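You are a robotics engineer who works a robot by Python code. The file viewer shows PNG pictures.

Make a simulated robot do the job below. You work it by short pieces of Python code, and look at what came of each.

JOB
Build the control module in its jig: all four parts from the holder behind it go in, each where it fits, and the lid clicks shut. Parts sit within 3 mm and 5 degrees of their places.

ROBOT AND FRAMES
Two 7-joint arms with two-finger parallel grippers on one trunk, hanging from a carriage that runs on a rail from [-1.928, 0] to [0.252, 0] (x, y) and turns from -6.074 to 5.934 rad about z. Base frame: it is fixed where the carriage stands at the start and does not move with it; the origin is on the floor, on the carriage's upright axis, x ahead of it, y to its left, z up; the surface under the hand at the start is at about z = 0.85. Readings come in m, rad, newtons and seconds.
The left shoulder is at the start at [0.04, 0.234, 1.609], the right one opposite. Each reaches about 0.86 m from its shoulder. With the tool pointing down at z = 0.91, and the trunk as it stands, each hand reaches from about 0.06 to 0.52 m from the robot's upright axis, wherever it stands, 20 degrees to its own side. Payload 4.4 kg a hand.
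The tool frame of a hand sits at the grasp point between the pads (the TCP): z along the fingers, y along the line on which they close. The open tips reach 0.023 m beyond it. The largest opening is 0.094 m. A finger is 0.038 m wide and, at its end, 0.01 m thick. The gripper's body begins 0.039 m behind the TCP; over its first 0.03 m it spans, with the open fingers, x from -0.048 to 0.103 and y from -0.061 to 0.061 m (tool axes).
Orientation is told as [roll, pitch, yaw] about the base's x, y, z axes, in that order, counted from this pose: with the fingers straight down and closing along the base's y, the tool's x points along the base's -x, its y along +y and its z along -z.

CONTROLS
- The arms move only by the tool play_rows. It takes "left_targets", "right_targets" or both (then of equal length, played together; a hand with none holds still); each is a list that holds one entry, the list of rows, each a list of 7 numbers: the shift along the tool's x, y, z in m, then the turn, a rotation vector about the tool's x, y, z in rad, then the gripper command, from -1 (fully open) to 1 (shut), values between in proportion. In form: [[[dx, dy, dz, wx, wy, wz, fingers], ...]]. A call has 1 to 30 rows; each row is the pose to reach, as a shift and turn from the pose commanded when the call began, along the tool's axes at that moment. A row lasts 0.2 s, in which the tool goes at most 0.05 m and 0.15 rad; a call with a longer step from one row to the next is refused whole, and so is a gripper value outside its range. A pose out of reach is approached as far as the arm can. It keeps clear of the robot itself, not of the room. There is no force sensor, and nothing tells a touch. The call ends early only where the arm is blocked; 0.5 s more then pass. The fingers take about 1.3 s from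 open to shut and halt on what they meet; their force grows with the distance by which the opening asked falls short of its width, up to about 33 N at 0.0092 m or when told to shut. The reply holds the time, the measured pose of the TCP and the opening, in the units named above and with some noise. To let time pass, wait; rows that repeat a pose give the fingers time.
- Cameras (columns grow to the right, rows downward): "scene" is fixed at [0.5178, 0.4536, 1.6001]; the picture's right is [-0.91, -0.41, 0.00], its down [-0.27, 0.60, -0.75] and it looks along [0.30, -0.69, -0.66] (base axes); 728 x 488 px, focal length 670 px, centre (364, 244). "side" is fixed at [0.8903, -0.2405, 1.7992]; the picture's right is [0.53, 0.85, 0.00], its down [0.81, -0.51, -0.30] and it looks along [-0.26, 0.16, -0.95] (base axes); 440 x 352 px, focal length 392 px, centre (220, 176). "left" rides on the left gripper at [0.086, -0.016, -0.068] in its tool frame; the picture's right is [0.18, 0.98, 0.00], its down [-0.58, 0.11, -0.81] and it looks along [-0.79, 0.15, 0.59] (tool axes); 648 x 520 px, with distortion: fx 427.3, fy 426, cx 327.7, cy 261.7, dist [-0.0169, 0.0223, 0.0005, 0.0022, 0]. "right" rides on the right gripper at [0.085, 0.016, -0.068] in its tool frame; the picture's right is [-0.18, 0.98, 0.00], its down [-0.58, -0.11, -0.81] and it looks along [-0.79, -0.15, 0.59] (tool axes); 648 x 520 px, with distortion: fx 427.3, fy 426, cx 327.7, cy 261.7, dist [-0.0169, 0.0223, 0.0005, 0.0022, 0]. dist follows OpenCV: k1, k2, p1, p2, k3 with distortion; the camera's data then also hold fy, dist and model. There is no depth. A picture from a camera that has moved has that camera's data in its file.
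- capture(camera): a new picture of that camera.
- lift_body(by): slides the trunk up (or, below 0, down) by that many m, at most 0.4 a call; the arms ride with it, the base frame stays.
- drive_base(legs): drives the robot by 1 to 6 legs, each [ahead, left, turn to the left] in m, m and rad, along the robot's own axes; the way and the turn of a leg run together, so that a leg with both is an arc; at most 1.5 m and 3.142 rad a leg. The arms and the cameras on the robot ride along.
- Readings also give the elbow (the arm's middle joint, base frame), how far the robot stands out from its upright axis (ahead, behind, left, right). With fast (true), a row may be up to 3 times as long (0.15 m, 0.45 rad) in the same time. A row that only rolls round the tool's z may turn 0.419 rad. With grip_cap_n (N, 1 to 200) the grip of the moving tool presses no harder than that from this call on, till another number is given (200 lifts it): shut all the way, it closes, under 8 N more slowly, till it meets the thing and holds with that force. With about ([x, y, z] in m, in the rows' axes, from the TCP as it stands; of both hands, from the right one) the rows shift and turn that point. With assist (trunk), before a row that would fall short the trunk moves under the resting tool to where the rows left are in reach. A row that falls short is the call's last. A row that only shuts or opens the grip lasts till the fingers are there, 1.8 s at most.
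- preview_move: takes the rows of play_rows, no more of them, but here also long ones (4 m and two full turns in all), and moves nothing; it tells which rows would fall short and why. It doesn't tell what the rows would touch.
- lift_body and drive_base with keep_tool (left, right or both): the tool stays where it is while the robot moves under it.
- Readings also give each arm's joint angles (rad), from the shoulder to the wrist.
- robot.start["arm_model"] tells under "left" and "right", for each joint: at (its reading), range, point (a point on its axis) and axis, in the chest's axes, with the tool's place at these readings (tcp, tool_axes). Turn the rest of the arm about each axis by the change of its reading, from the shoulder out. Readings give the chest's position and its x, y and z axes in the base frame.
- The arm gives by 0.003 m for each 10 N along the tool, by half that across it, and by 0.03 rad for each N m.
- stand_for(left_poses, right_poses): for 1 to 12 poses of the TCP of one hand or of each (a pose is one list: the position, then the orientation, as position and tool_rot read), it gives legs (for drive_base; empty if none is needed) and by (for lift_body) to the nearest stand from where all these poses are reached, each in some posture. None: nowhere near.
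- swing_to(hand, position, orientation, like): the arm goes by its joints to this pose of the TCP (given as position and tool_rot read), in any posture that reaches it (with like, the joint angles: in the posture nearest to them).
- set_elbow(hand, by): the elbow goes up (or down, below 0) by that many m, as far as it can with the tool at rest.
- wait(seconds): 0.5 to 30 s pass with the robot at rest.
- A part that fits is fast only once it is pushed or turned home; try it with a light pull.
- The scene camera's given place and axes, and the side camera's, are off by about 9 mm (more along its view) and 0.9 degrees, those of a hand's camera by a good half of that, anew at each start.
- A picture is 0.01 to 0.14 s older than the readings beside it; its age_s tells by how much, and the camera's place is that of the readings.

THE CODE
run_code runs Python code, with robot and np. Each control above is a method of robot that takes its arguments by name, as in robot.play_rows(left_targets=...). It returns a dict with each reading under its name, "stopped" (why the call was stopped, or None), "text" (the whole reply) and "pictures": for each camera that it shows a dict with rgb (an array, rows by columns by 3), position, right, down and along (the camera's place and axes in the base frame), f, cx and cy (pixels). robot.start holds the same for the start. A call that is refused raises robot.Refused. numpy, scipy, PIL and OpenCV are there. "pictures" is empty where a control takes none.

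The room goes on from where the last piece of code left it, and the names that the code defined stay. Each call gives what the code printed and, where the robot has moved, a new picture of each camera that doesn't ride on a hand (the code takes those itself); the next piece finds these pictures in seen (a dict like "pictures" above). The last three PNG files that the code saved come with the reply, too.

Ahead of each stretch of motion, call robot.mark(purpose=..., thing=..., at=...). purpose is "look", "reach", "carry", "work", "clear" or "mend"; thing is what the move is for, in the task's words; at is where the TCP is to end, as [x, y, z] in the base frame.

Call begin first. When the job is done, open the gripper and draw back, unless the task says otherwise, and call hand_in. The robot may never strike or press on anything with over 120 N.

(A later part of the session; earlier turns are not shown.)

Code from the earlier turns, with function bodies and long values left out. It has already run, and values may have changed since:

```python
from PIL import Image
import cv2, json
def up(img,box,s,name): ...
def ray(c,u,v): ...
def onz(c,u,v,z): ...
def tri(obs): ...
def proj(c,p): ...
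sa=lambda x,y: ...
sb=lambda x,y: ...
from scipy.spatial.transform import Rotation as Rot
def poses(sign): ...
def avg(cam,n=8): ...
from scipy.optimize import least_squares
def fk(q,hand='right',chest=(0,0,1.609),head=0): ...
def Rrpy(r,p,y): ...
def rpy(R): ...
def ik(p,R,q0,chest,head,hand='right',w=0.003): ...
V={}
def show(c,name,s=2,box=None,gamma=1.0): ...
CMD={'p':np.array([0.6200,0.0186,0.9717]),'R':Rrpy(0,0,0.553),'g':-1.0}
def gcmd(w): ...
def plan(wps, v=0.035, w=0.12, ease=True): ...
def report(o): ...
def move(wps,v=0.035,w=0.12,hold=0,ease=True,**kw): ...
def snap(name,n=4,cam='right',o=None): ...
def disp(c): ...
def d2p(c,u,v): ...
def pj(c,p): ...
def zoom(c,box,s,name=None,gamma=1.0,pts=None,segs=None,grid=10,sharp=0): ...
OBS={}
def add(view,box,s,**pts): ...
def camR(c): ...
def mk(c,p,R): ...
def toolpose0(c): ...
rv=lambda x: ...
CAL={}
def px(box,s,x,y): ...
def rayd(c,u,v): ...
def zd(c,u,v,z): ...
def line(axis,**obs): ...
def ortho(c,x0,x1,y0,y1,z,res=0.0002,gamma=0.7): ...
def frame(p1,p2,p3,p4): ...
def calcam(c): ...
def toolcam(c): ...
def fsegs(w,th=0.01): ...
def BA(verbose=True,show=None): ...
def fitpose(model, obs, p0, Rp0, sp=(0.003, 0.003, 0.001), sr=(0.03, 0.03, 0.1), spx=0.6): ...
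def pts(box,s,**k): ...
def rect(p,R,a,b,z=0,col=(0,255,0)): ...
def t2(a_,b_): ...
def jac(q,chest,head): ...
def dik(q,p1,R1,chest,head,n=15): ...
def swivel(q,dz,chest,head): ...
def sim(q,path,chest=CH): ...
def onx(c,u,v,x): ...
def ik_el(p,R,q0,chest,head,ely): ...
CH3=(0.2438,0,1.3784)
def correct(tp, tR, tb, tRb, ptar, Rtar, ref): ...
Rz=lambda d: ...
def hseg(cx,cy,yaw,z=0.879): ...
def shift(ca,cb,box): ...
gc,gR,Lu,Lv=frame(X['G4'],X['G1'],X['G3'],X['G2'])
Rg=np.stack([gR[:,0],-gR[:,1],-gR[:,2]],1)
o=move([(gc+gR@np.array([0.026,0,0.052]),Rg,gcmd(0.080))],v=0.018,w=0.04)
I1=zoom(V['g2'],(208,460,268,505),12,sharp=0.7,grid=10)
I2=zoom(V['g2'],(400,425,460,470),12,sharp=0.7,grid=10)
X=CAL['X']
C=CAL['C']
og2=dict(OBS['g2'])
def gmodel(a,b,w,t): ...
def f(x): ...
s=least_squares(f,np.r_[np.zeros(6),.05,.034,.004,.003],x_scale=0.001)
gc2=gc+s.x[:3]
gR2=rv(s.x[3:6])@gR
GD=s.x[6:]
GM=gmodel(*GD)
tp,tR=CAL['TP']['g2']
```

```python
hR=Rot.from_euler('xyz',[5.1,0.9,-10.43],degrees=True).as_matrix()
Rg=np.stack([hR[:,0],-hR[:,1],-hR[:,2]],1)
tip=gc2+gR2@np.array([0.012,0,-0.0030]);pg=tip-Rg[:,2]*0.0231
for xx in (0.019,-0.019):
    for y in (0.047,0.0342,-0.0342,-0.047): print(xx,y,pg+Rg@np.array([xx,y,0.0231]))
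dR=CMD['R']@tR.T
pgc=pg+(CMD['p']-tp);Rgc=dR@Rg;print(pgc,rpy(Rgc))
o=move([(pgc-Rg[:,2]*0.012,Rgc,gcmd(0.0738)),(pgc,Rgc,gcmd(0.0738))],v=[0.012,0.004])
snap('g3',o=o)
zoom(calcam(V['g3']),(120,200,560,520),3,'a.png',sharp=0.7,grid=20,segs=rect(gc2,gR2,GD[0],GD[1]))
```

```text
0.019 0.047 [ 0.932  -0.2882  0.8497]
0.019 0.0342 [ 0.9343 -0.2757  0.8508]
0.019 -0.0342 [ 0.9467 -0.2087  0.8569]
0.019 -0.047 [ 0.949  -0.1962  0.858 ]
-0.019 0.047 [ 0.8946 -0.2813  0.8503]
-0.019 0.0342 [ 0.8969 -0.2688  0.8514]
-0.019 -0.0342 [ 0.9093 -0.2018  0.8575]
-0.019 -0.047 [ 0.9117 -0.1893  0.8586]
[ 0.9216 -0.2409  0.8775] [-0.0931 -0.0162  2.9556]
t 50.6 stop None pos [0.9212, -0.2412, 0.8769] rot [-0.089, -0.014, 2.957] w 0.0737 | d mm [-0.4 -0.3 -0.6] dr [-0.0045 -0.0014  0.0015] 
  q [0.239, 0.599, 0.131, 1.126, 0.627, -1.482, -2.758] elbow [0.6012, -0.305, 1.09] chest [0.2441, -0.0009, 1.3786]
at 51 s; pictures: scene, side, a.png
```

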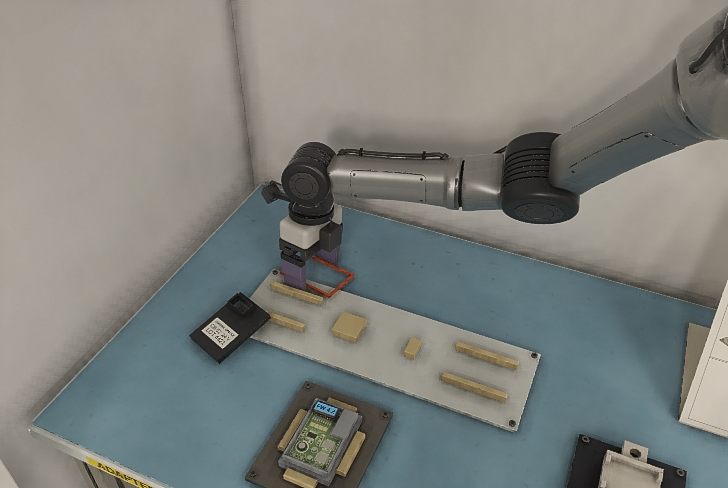

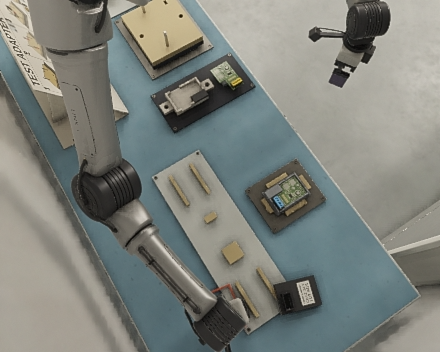

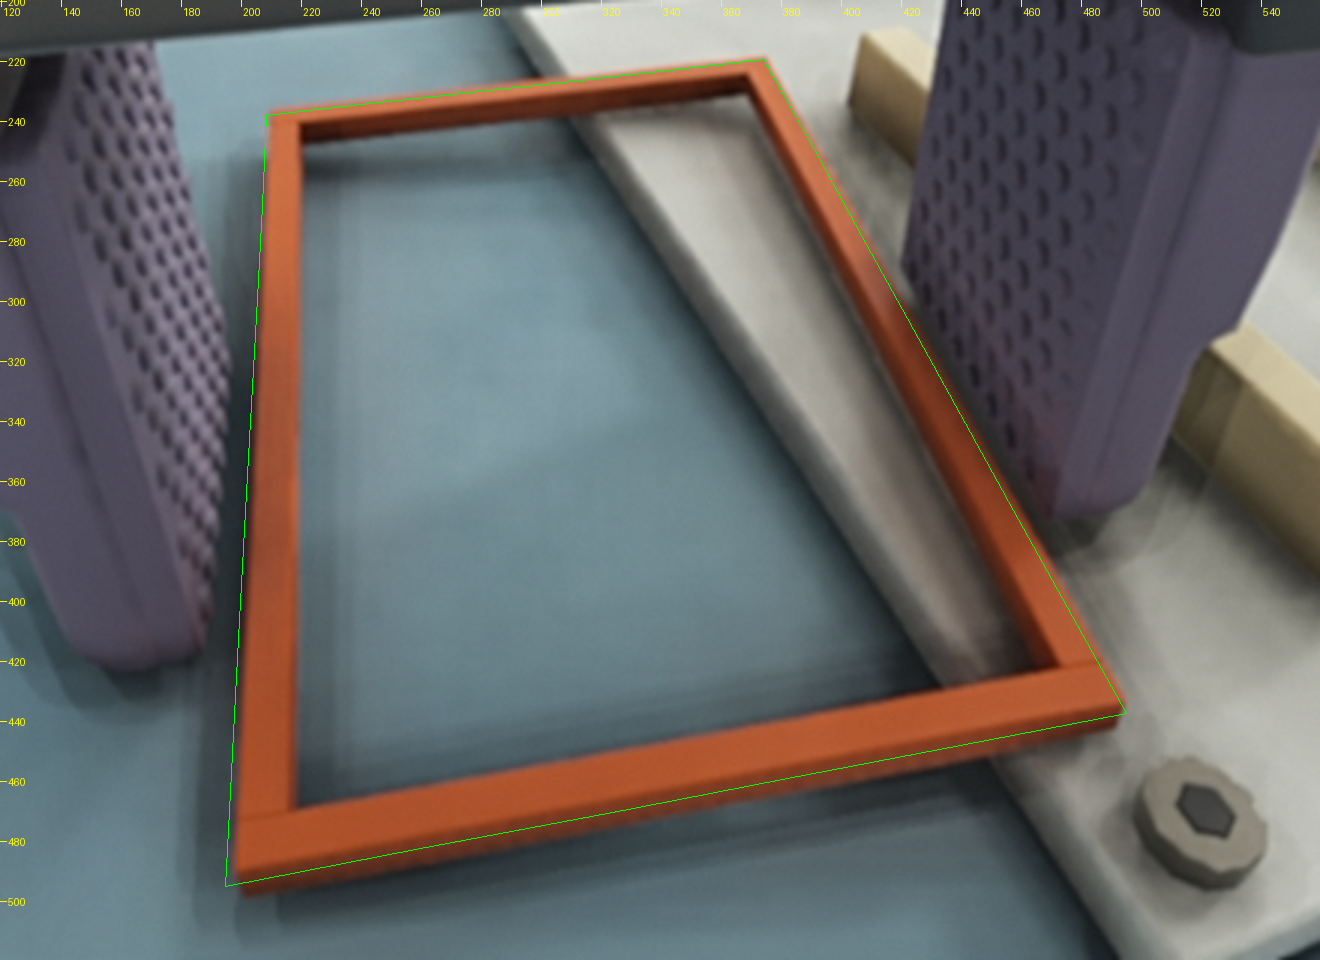

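```python
o=move([(CMD['p'],CMD['R'],1)],grip_cap_n=15)
snap('g4',o=o)
assert 0.063<o['right_grip_width']<0.071
robot.mark(purpose='carry',thing='red gasket',at=[0.762,0.028,0.894])
path=[(CMD['p']+[0,0,0.02],rpy(CMD['R'])),([0.905,-0.215,0.935],(-0.05,0,2.8)),([0.81,-0.06,0.94],(0,0,2.0)),([0.767,0.02,0.93],(0.015,0,1.62)),([0.7622,0.0278,0.917],(0.015,0,1.578))]
sim(np.array(o['right_joint angles']),path,CH3)
o=move([(np.array(p_),Rrpy(*r_),1) for p_,r_ in path],v=[0.012,0.025,0.035,0.03,0.012],w=0.13)
snap('g5',o=o);show(V['g5'],'a.png')
```

```text
t 51.6 stop None pos [0.9215, -0.2417, 0.8768] rot [-0.089, -0.017, 2.958] w 0.0669 | d mm [-0.1 -0.8 -0.7] dr [-0.0039  0.0015  0.0025] 
  q [0.241, 0.599, 0.131, 1.122, 0.628, -1.482, -2.758] elbow [0.6006, -0.3042, 1.0877] chest [0.2443, -0.0011, 1.3785]
    [ 0.9216 -0.2409  0.8975] [ 0.23  0.61  0.14  1.19  0.64 -1.54 -2.73] [ 0.6007 -0.3124  1.0896]
    [0.905, -0.215, 0.935] [ 0.19  0.58  0.16  1.4   0.57 -1.67 -2.48] [ 0.5876 -0.3102  1.08  ]
    [0.81, -0.06, 0.94] [ 0.18  0.18  0.14  1.71  0.16 -1.91 -1.56] [ 0.5206 -0.19    1.0224]
    [0.767, 0.02, 0.93] [ 0.19 -0.04  0.1   1.71 -0.05 -1.91 -1.18] [ 0.482  -0.1165  1.0167]
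    [0.7622, 0.0278, 0.917] [ 0.18 -0.06  0.1   1.68 -0.07 -1.87 -1.14] [ 0.4751 -0.1106  1.0163]
t 55.1 stop None pos [0.7632, 0.0289, 0.9157] rot [0.016, 0.0, 1.583] w 0.0669 | d mm [ 1.   1.1 -1.3] dr [-0.     0.001  0.005] 
  q [0.182, -0.058, 0.103, 1.681, -0.072, -1.871, -1.14] elbow [0.475, -0.1105, 1.0159] chest [0.244, -0.0008, 1.3787]
at 55 s; pictures: scene, side, a.png
```

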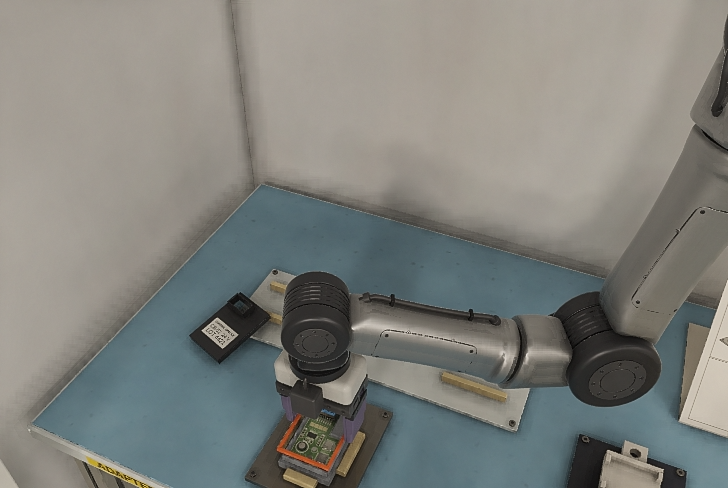

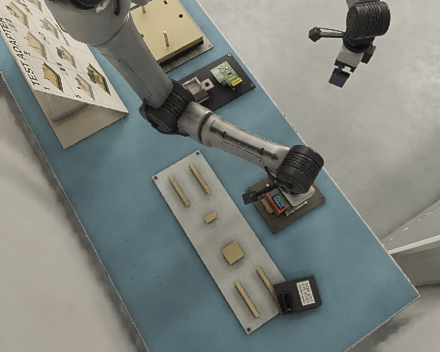

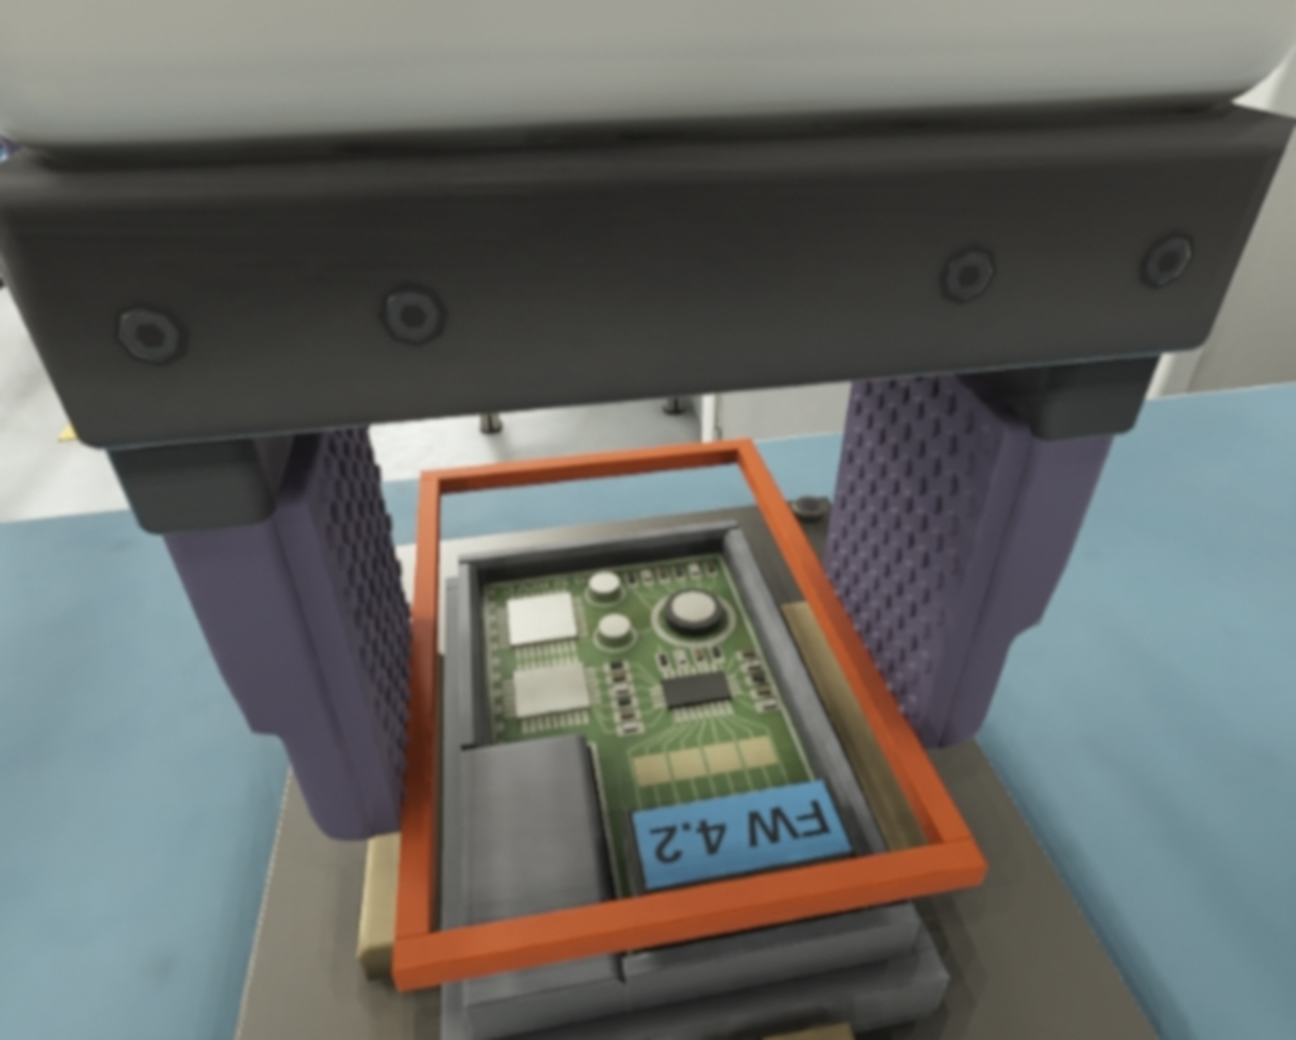

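```python
def quad(c,centres,name,s=12,hw=(30,22),**k):
    T=[np.array(zoom(c,(x-hw[0],y-hw[1],x+hw[0],y+hw[1]),s,grid=10,**k)) for x,y in centres]
    Image.fromarray(np.vstack([np.hstack(T[i:i+2]) for i in range(0,len(T),2)])).save(name)
    return centres,s,hw
def qp(Qd,x,y):
    centres,s,hw=Qd;W,H=2*hw[0]*s,2*hw[1]*s;i=int(x//W)+2*int(y//H);cx,cy=centres[i]
    return px((cx-hw[0],cy-hw[1]),s,x%W,y%H)
Q1=quad(V['g5'],[(220,240),(370,226),(210,478),(474,428)],'a.png',sharp=0.7)
Q2=quad(V['g5'],[(235,282),(380,262),(240,497),(452,470)],'b.png',sharp=1,gamma=0.75)
print(shift(V['g4'],V['g5'],(202,455,240,485)),shift(V['g4'],V['g5'],(455,415,490,440)))
```

```text
(np.float64(-1.49), np.float64(0.0), 0.85) (np.float64(-2.95), np.float64(0.37), 0.85)
at 55 s; pictures: a.png, b.png
```

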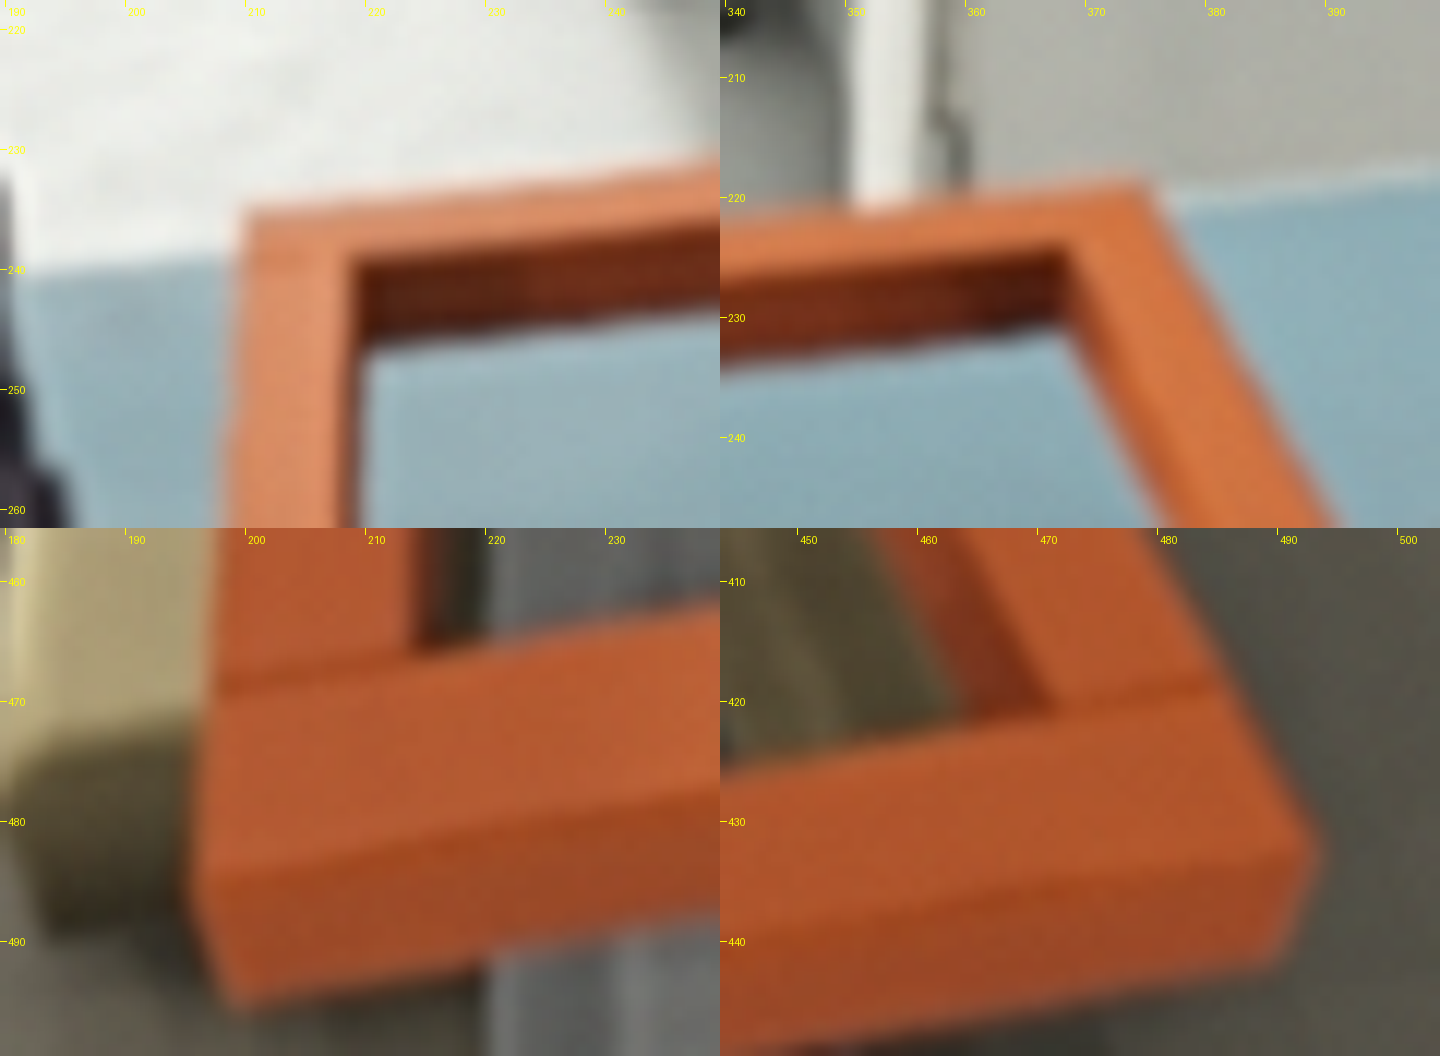

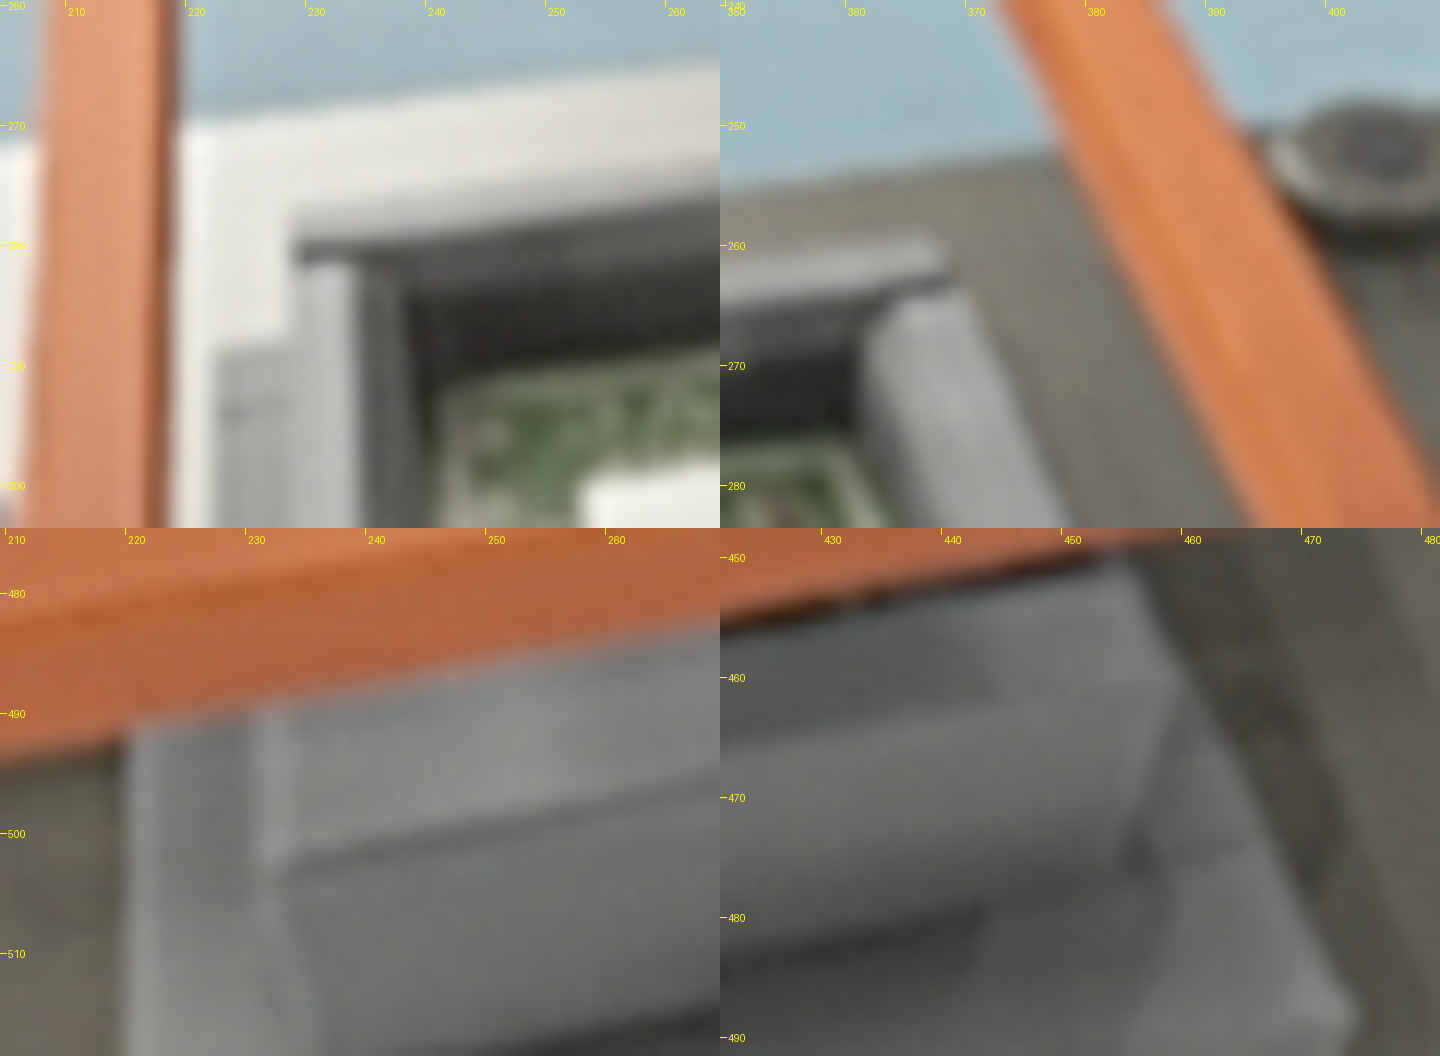

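```python
def qpts(Qd,**k): return {n:qp(Qd,*q) for n,q in k.items()}
oh=qpts(Q2,h3=(289,207),h1=(937,234),h4=(255,880),h2=(1188,683),l3=(215,347),l2=(1358,1010),J1=(1383,150))
OBS['g5']=dict(oh)
BA(['g5'],show='hl')
c=CAL['C']['g5'];tp,tR=CAL['TP']['g5']
def hmodel(a,b,la,lb,lz):
    M={}
    for k,(s1,s2) in {'1':(1,1),'2':(1,-1),'3':(-1,1),'4':(-1,-1)}.items():
        M['h'+k]=np.array([s1*a,s2*b,0]);M['l'+k]=np.array([s1*la,s2*lb,-lz])
    return M
def fith(views):
    def f(x):
        M=hmodel(*x[4:]);R=Rz(x[3]*1000);r=[]
        for v in views:
            d=OBS[v];ks=[k for k in d if k in M];r.append((pj(CAL['C'][v],[x[:3]+R@M[k] for k in ks])-np.array([d[k] for k in ks])).ravel())
        return np.concatenate(r)
    s=least_squares(f,np.r_[0.7622,0.0398,0.879,0.0004,.03,.046,.034,.05,.009],x_scale=0.001);print('housing',s.x[:3],'yaw',s.x[3]*1000,'dims',s.x[4:],s.fun.round(1));return s.x
hx=fith(['v12','v13','b4','b5','b7','g5']);HM=hmodel(*hx[4:])
og=qpts(Q1,G2=(240,208),Gi2=(353,259),Gi2b=(366,355),G3=(1150,175),Gi3=(1068,242),Gi3b=(1064,330),G1=(186,888),Gi1=(412,657),G1b=(232,1014),G4=(1326,850),Gi4=(1062,712),G4b=(1272,967))
tg,tRg=fitpose(GM,[(toolcam(V['g5']),og)],np.array([-0.012,0,0.020]),np.diag([1.,-1,-1]),sp=(0.002,0.001,0.001),sr=(0.03,0.03,0.02))
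hp,hRr=fitpose(HM,[(c,{k:v for k,v in oh.items() if k in HM})],hx[:3],Rz(hx[3]*1000),sp=(0.001,0.001,0.0005),sr=(0.002,0.002,0.01))
print('gasket',tp+tR@tg,np.degrees(Rot.from_matrix(tR@tRg).as_euler('xyz')))
print('inner top pts',[zd(c,*og[k],(tp+tR@(tg+tRg@GM[k]))[2]) for k in ['Gi1','Gi2','Gi3','Gi4']])
```

```text
cost 66.57972507224537 557 mount [ 0.0017 -0.0005 -0.0041 -0.0083  0.01    0.0004 -0.0008  0.001   0.    ] sd [0.0003 0.0002 0.0005 0.0014 0.0013 0.0012 0.0002 0.0001 0.0005]
g5 [-0.0003 -0.0001 -0.0004  0.      0.0002 -0.0015] {'h3': [-0.1, 0.1], 'h1': [0.6, 0.1], 'h2': [-0.3, 0.2], 'l3': [-0.0, -0.1], 'l2': [-0.2, -0.1], 'J1': [0.1, 0.0]}
F [[-1.3, 0.5], [-0.3, 0.3], [0.3, 0.2], [0.2, -0.2], [0.5, 0.1], [-0.2, -0.5], [0.8, -1.3]]
h1 [0.7919 0.0857 0.8793] [0.3 0.4 0.6]
h2 [ 0.7928 -0.0057  0.8789] [0.3 0.2 0.6]
h3 [0.7322 0.0845 0.8796] [0.3 0.4 0.6]
l1 [0.7941 0.0925 0.8671] [1.4 2.2 2.7]
l2 [ 0.7967 -0.0094  0.8704] [0.3 0.2 0.7]
l3 [0.728  0.0906 0.869 ] [0.5 4.9 3.8]
housing [0.7625 0.0398 0.8791] yaw 0.5736175231015828 dims [0.0299 0.0458 0.0338 0.0496 0.0087] [-0.1 -0.3  0.1 -0.4 -0.9  0.1  1.  -0.5  0.8 -1.9 -0.5  1.2 -0.2  0.4 -0.6  0.6 -0.4 -0.3 -0.1 -0.2 -0.1  0.4  0.5  0.2  0.5  0.9 -0.5 -0.9 -0.4 -0.4  1.3
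  0.9 -0.1 -0.   0.5  0.3 -0.3  0.9 -0.1 -0.6 -0.3 -0.2  0.1 -0.1]
pose [-0.0124  0.      0.0197] [-179.75    0.08    0.11] sd [0.09 0.05 0.12] [0.17 0.1  0.07] res [ 0.2 -0.   0.3 -0.2  0.6 -0.3 -0.7  0.1 -0.2 -0.  -0.3  0.3  0.2  1.2  0.1 -0.1 -0.6 -0.8 -0.   0.3 -0.6  0.2  0.9 -0.6]
pose [0.7625 0.0399 0.879 ] [0.   0.02 0.54] sd [0.09 0.13 0.2 ] [0.1  0.11 0.09] res [ 0.1 -0.   0.6  0.4 -0.2  0.6 -0.2 -0.6 -0.1 -0.3 -0.  -0.1]
gasket [0.7619 0.0412 0.8963] [ -0.6922  -0.073  -89.4629]
inner top pts [array([ 0.7319, -0.0058,  0.8967]), array([0.7309, 0.0874, 0.8966]), array([0.7919, 0.0881, 0.8959]), array([ 0.7929, -0.0052,  0.896 ])]
at 55 s; pictures: none, as the robot has not moved
```

```python
pcm,Rcm=correct(tp,tR,tg,tRg,np.array([0.7625,0.0399,0.8843]),Rz(-90+0.55),[0,0,0]);print(pcm,rpy(Rcm))
o=move([(pcm+[0,0,0.004],Rcm,1),(pcm,Rcm,1)],v=[0.005,0.003],w=0.02)
snap('g6',o=o)
Q1=quad(V['g6'],[(220,248),(370,232),(215,478),(474,432)],'a.png',sharp=0.8,gamma=0.8)
c=calcam(V['g6'])
zoom(c,(150,200,540,520),3,'b.png',sharp=0.7,grid=20,pts=[np.array([0.7625,0.0399,0.879])+Rz(0.55)@HM[k] for k in HM]+[CAL['X']['J1']],gamma=0.8)
```

```text
[0.7626 0.0265 0.905 ] [ 0.0029 -0.0013  1.5782]
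t 56.2 stop None pos [0.7634, 0.0256, 0.9044] rot [0.007, -0.002, 1.575] w 0.0669 | d mm [ 0.8 -0.9 -0.6] dr [ 0.0007  0.0041 -0.0032] 
  q [0.171, -0.056, 0.108, 1.658, -0.07, -1.827, -1.134] elbow [0.473, -0.1147, 1.0175] chest [0.2441, -0.0009, 1.3787]
at 56 s; pictures: scene, side, a.png, b.png
```

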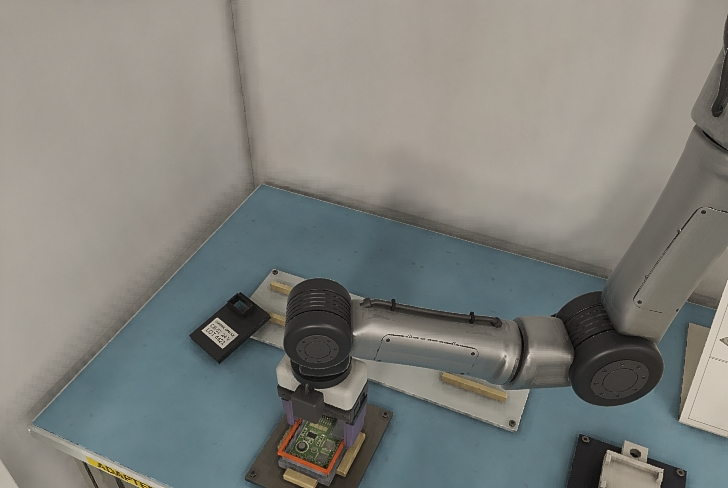

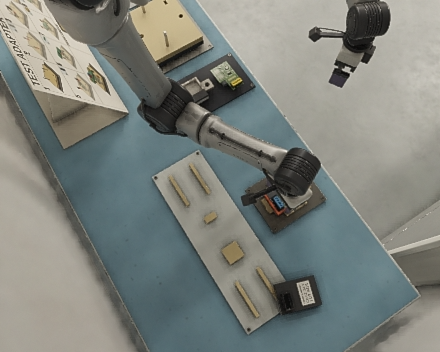

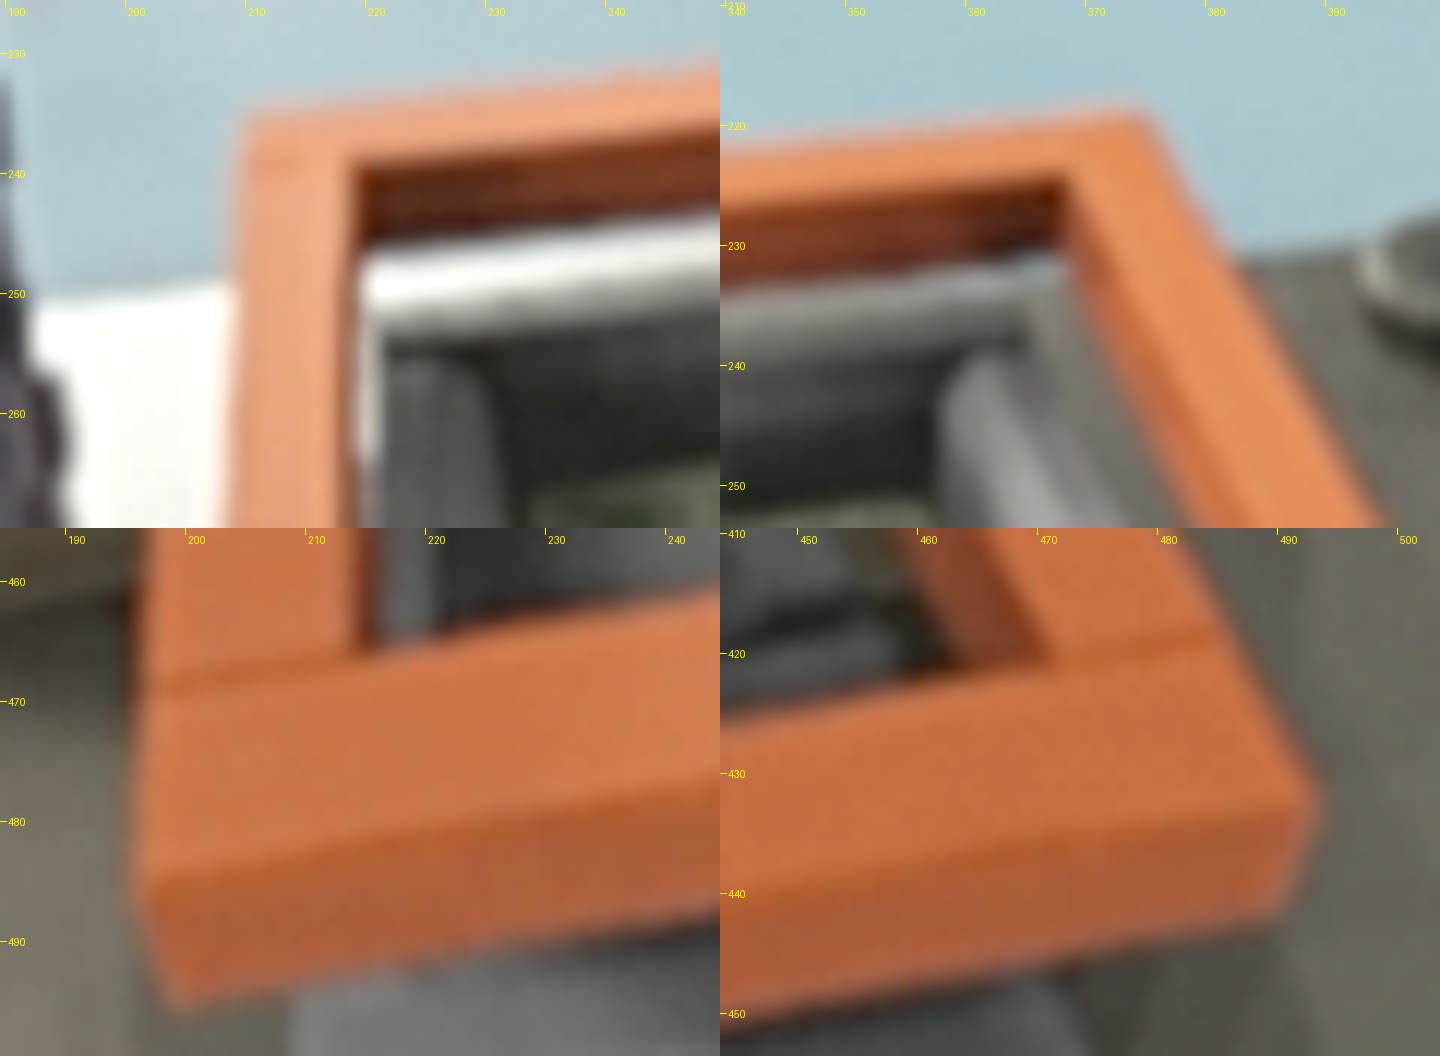

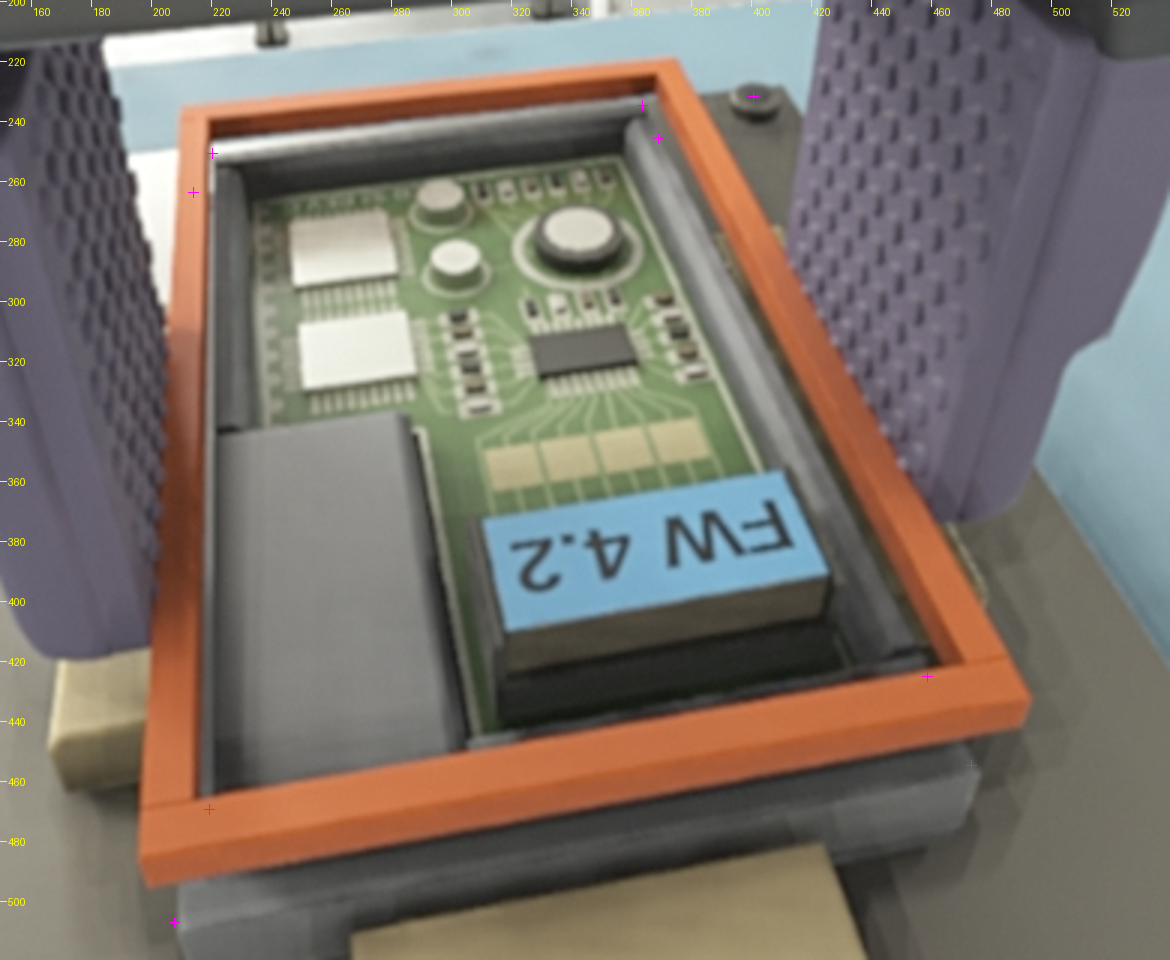

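```python
oh=qpts(Q1,h3=(380,306),h1=(1027,290));oh.update(pts((150,200),3,l4=(177,922),l2=(979,766),J1=(755,96)))
OBS['g6']=dict(oh)
OBS['g6'].update(pts((150,200),3,ca=(578,230),cb=(455,257),cc=(582,350),m1=(482,519),m2=(782,471),m3=(826,574),m4=(505,630)))
add('g5',(0,0),2,ca=(693,605),cb=(614,627),cc=(697,690),m1=(633,811),m2=(823,781),m3=(851,851),m4=(647,889))
add('b7',(180,230),3,ca=(959,343),cb=(869,243),cc=(770,355),m4=(346,227),m1=(459,210),m2=(520,421),m3=(388,439))
BA(['g6','g5','b7'],show='cm')
c=CAL['C']['g6'];tp,tR=CAL['TP']['g6']
hp,hRr=fitpose(HM,[(c,{k:v for k,v in oh.items() if k in HM})],hx[:3],Rz(hx[3]*1000),sp=(0.001,0.001,0.0003),sr=(0.002,0.002,0.01))
hx=fith(['v12','v13','b4','b5','b7','g5','g6'])
print('gasket',tp+tR@tg,np.degrees(Rot.from_matrix(tR@tRg).as_euler('xyz')))
```

```text
cost 74.82033180994931 613 mount [ 0.0016 -0.0005 -0.0041 -0.0082  0.0099  0.0004 -0.0008  0.001   0.0001] sd [0.0003 0.0002 0.0005 0.0013 0.0013 0.0012 0.0002 0.0001 0.0005]
b7 [-0.0006 -0.0004 -0.0001  0.0003 -0.0002 -0.0003] {'J3': [-0.0, -0.2], 'J4': [0.0, 0.2], 'h1': [0.7, 0.3], 'l1': [-0.4, -0.2], 'l2': [-0.5, -0.6], 'h3': [-0.0, 0.1], 'ca': [0.1, -0.0], 'cb': [0.0, -0.1], 'cc': [-0.5, 0.5], 'm4': [0.6, -0.5], 'm1': [-0.4, 0.4], 'm2': [-0.3, 0.2], 'm3': [0.5, -0.4]}
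g5 [-0.0002 -0.0003 -0.0003 -0.      0.0001 -0.0007] {'h3': [0.1, 0.2], 'h1': [1.0, -0.0], 'h2': [-0.4, 0.1], 'l3': [0.0, 0.0], 'l2': [-0.0, -0.4], 'J1': [-0.0, 0.1], 'ca': [0.2, 0.4], 'cb': [0.0, -0.4], 'cc': [-0.4, -0.6], 'm1': [-0.5, 0.3], 'm2': [0.2, -0.3], 'm3': [0.3, 0.4], 'm4': [-0.0, 0.3]}
g6 [-0.0002  0.0003 -0.0002 -0.      0.0002 -0.0005] {'h3': [-0.2, -0.0], 'h1': [-0.2, 0.5], 'l2': [-0.2, 0.1], 'J1': [0.1, -0.1], 'ca': [-0.1, -0.3], 'cb': [0.0, 0.5], 'cc': [0.1, -0.1], 'm1': [0.2, -0.7], 'm2': [-0.4, 0.1], 'm3': [-0.0, 0.0], 'm4': [0.3, 0.1]}
F [[-1.2, 0.5], [-0.3, 0.3], [0.3, 0.2], [0.2, -0.1], [0.5, 0.1], [-0.1, -0.5], [0.8, -1.3]]
ca [0.7773 0.0633 0.8764] [0.3 0.4 0.6]
cb [0.7613 0.0609 0.876 ] [0.3 0.4 0.6]
cc [0.7737 0.0443 0.8739] [0.2 0.3 0.6]
m1 [0.7575 0.0139 0.8845] [0.2 0.3 0.6]
m2 [0.7858 0.014  0.8844] [0.2 0.2 0.6]
m3 [0.7856 0.0023 0.8844] [0.2 0.2 0.6]
m4 [0.7576 0.002  0.8843] [0.2 0.2 0.6]
pose [0.7626 0.0399 0.8793] [-0.02 -0.03  0.45] sd [0.1  0.13 0.18] [0.1  0.11 0.11] res [ 0.2 -0.6 -0.2  0.6  0.2  0.3 -0.3 -0.1]
housing [0.7625 0.0397 0.8792] yaw 0.5467522700029165 dims [0.0299 0.0457 0.0339 0.0495 0.0086] [ 0.1 -0.4  0.1 -0.6 -0.8  0.1  1.1 -0.4  0.6 -1.9 -0.4  1.1 -0.2  0.4 -0.7  0.7 -0.3 -0.2 -0.1 -0.2 -0.2  0.4  0.7  0.1  0.6  0.9 -0.5 -0.9 -0.4 -0.5  1.3
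  0.7  0.1 -0.1  0.8  0.4 -0.3  0.6 -0.1 -0.6 -0.2 -0.3  0.1 -0.6 -0.2 -0.2 -0.4  0.9  0.   0.9 -0.1 -0.1]
gasket [0.7628 0.0384 0.8849] [ -0.1617   0.0474 -89.911 ]
at 56 s; pictures: none, as the robot has not moved
```

```python
def track(src,dst,pred,names,hw=9):
    # find named points of view src again in view dst (patch match round the predicted place)
    A_=cv2.cvtColor(disp(V[src]),cv2.COLOR_RGB2GRAY).astype(np.float32);B_=cv2.cvtColor(disp(V[dst]),cv2.COLOR_RGB2GRAY).astype(np.float32);out={}
    for n in names:
        u=OBS[src][n];w=pred[n];m=9
        T=cv2.getRectSubPix(A_,(2*hw+1,2*hw+1),(float(u[0]),float(u[1])));S=cv2.getRectSubPix(B_,(2*(hw+m)+1,2*(hw+m)+1),(float(w[0]),float(w[1])))
        r_=cv2.matchTemplate(S,T,cv2.TM_CCOEFF_NORMED);j,i=np.unravel_index(r_.argmax(),r_.shape)
        if 0<i<2*m and 0<j<2*m and r_.max()>0.8:
            sub=lambda a,b,c:(a-c)/(2*(a-2*b+c));out[n]=(w[0]+i-m+sub(*r_[j,i-1:i+2]),w[1]+j-m+sub(*r_[j-1:j+2,i]))
    return out
def locate(name,src,names,sp=0.0006,sr=0.002):
    c=calcam(V[name]);X=CAL['X'];ob=track(src,name,dict(zip(names,pj(c,[X[n] for n in names]))),names);p0,R0_=toolpose0(V[name]);ks=list(ob)
    def f(x):
        R=rv(x[3:])@R0_;cc=mk(V[name],p0+x[:3]+R@CAL['mp'],R@CAL['mR'])
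        return np.r_[x[:3]/sp,x[3:]/sr,((pj(cc,[X[k] for k in ks])-np.array([ob[k] for k in ks]))/0.4).ravel()]
    s=least_squares(f,np.zeros(6),x_scale=0.001);OBS[name]=ob;p,R=p0+s.x[:3],rv(s.x[3:])@R0_
    CAL['TP'][name]=(p,R);CAL['C'][name]=mk(V[name],p+R@CAL['mp'],R@CAL['mR'])
    print('located with',ks,s.x,(s.fun[6:]*0.4).round(1));return p,R
pcm,Rcm=correct(tp,tR,tg,tRg,np.array([0.7625,0.0396,0.8839]),Rz(-90+0.45),[0,0,0]);print(pcm,rpy(Rcm))
o=move([(pcm,Rcm,1)],v=0.001,w=0.02,ease=False)
snap('g7',o=o)
NM=['ca','cb','cc','m1','m2','m3','m4','J1']
tp,tR=locate('g7','g6',NM)
print('gasket',tp+tR@tg,np.degrees(Rot.from_matrix(tR@tRg).as_euler('xyz')))
Q1=quad(V['g7'],[(220,248),(370,232),(215,478),(474,432)],'a.png',sharp=0.8,gamma=0.8)
```

```text
[0.7623 0.0277 0.904 ] [ 0.0001 -0.0005  1.5845]
t 56.9 stop None pos [0.7629, 0.0264, 0.904] rot [0.001, -0.006, 1.585] w 0.0669 | d mm [ 0.6 -1.3  0. ] dr [0.0055 0.001  0.0005] 
  q [0.168, -0.054, 0.103, 1.66, -0.068, -1.817, -1.14] elbow [0.4707, -0.1161, 1.0163] chest [0.2441, -0.0009, 1.3787]
located with ['ca', 'cb', 'cc', 'm1', 'm2', 'm3', 'm4', 'J1'] [ 0.0001 -0.0001 -0.0004  0.0003 -0.0005 -0.0015] [-0.2 -0.3 -0.   0.6 -0.   0.  -0.  -0.7 -0.1  0.4 -0.2 -0.   0.2  0.2  0.4 -0.2]
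gasket [0.7625 0.0396 0.8839] [  0.2468   0.2685 -89.3807]
at 57 s; pictures: scene, side, a.png
```

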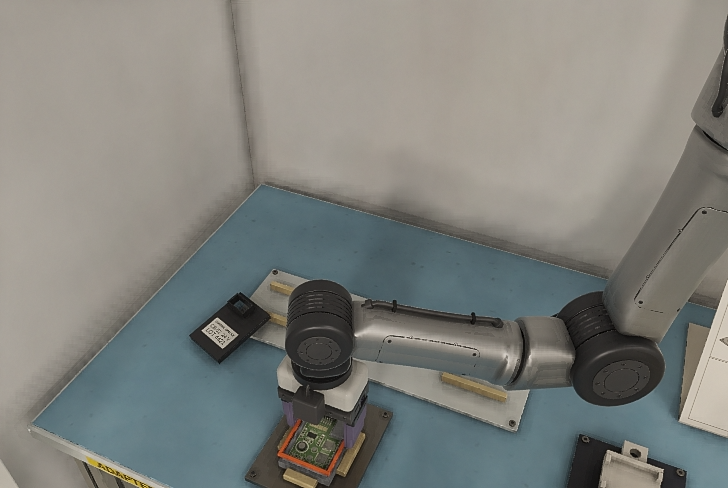

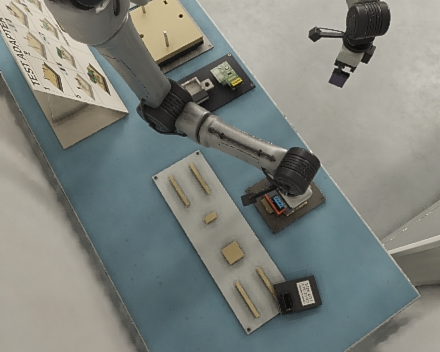

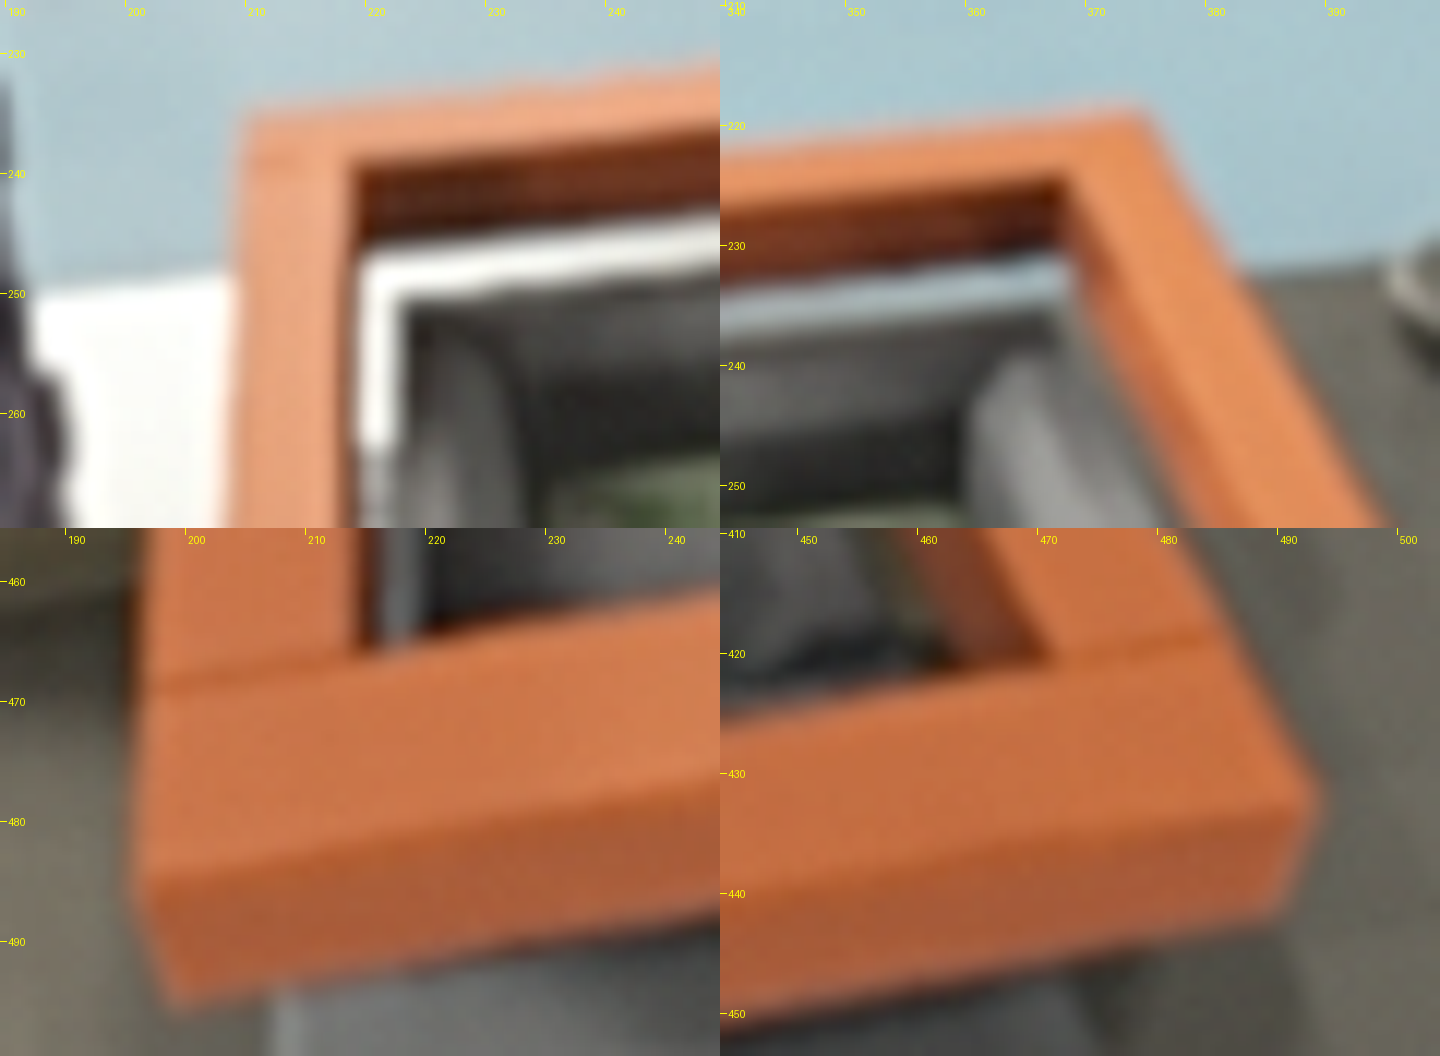

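```python
def redshift(a,b):
    out=[]
    for box in [(203,228,240,256),(345,213,388,240),(190,455,235,500),(450,410,498,448)]:
        f=lambda c:dict(c,rgb=np.repeat(np.clip((c['rgb'][...,0].astype(float)-c['rgb'][...,2])/(c['rgb'].sum(2)+30.)*900,0,200)[...,None],3,2).astype(np.uint8))
        out.append(tuple(float(x) for x in shift(f(V[a]),f(V[b]),box)))
    return out
o=move([(CMD['p']+[0,0.0001,-0.0035],CMD['R'],1)],v=0.0012,ease=False)
snap('g8',o=o)
tp,tR=locate('g8','g7',NM)
print('gasket',tp+tR@tg,np.degrees(Rot.from_matrix(tR@tRg).as_euler('xyz')),redshift('g7','g8'))
zoom(V['g8'],(150,200,540,520),3,'b.png',sharp=0.7,grid=20,gamma=0.8)
```

```text
t 57.9 stop None pos [0.7621, 0.027, 0.8999] rot [-0.002, -0.005, 1.582] w 0.0669 | d mm [-0.2 -0.8 -0.6] dr [ 0.0046 -0.002  -0.0025] 
  q [0.166, -0.056, 0.103, 1.649, -0.068, -1.806, -1.136] elbow [0.4721, -0.1144, 1.0175] chest [0.2441, -0.0008, 1.3787]
located with ['ca', 'cb', 'cc', 'm1', 'm2', 'm3', 'm4', 'J1'] [-0.      0.0007 -0.0001 -0.0004  0.0008 -0.0004] [-0.  -0.2  0.1  0.7 -0.8  0.1  0.2 -0.9  0.2  0.4 -0.1  0.2  0.2 -0.   0.3 -0.2]
gasket [0.7621 0.0405 0.8806] [  0.2654   0.2066 -89.4156] [(0.03, -0.93, 0.96), (0.14, -0.75, 0.95), (0.04, 0.27, 0.98), (1.18, 0.09, 0.93)]
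at 58 s; pictures: scene, side, b.png
```

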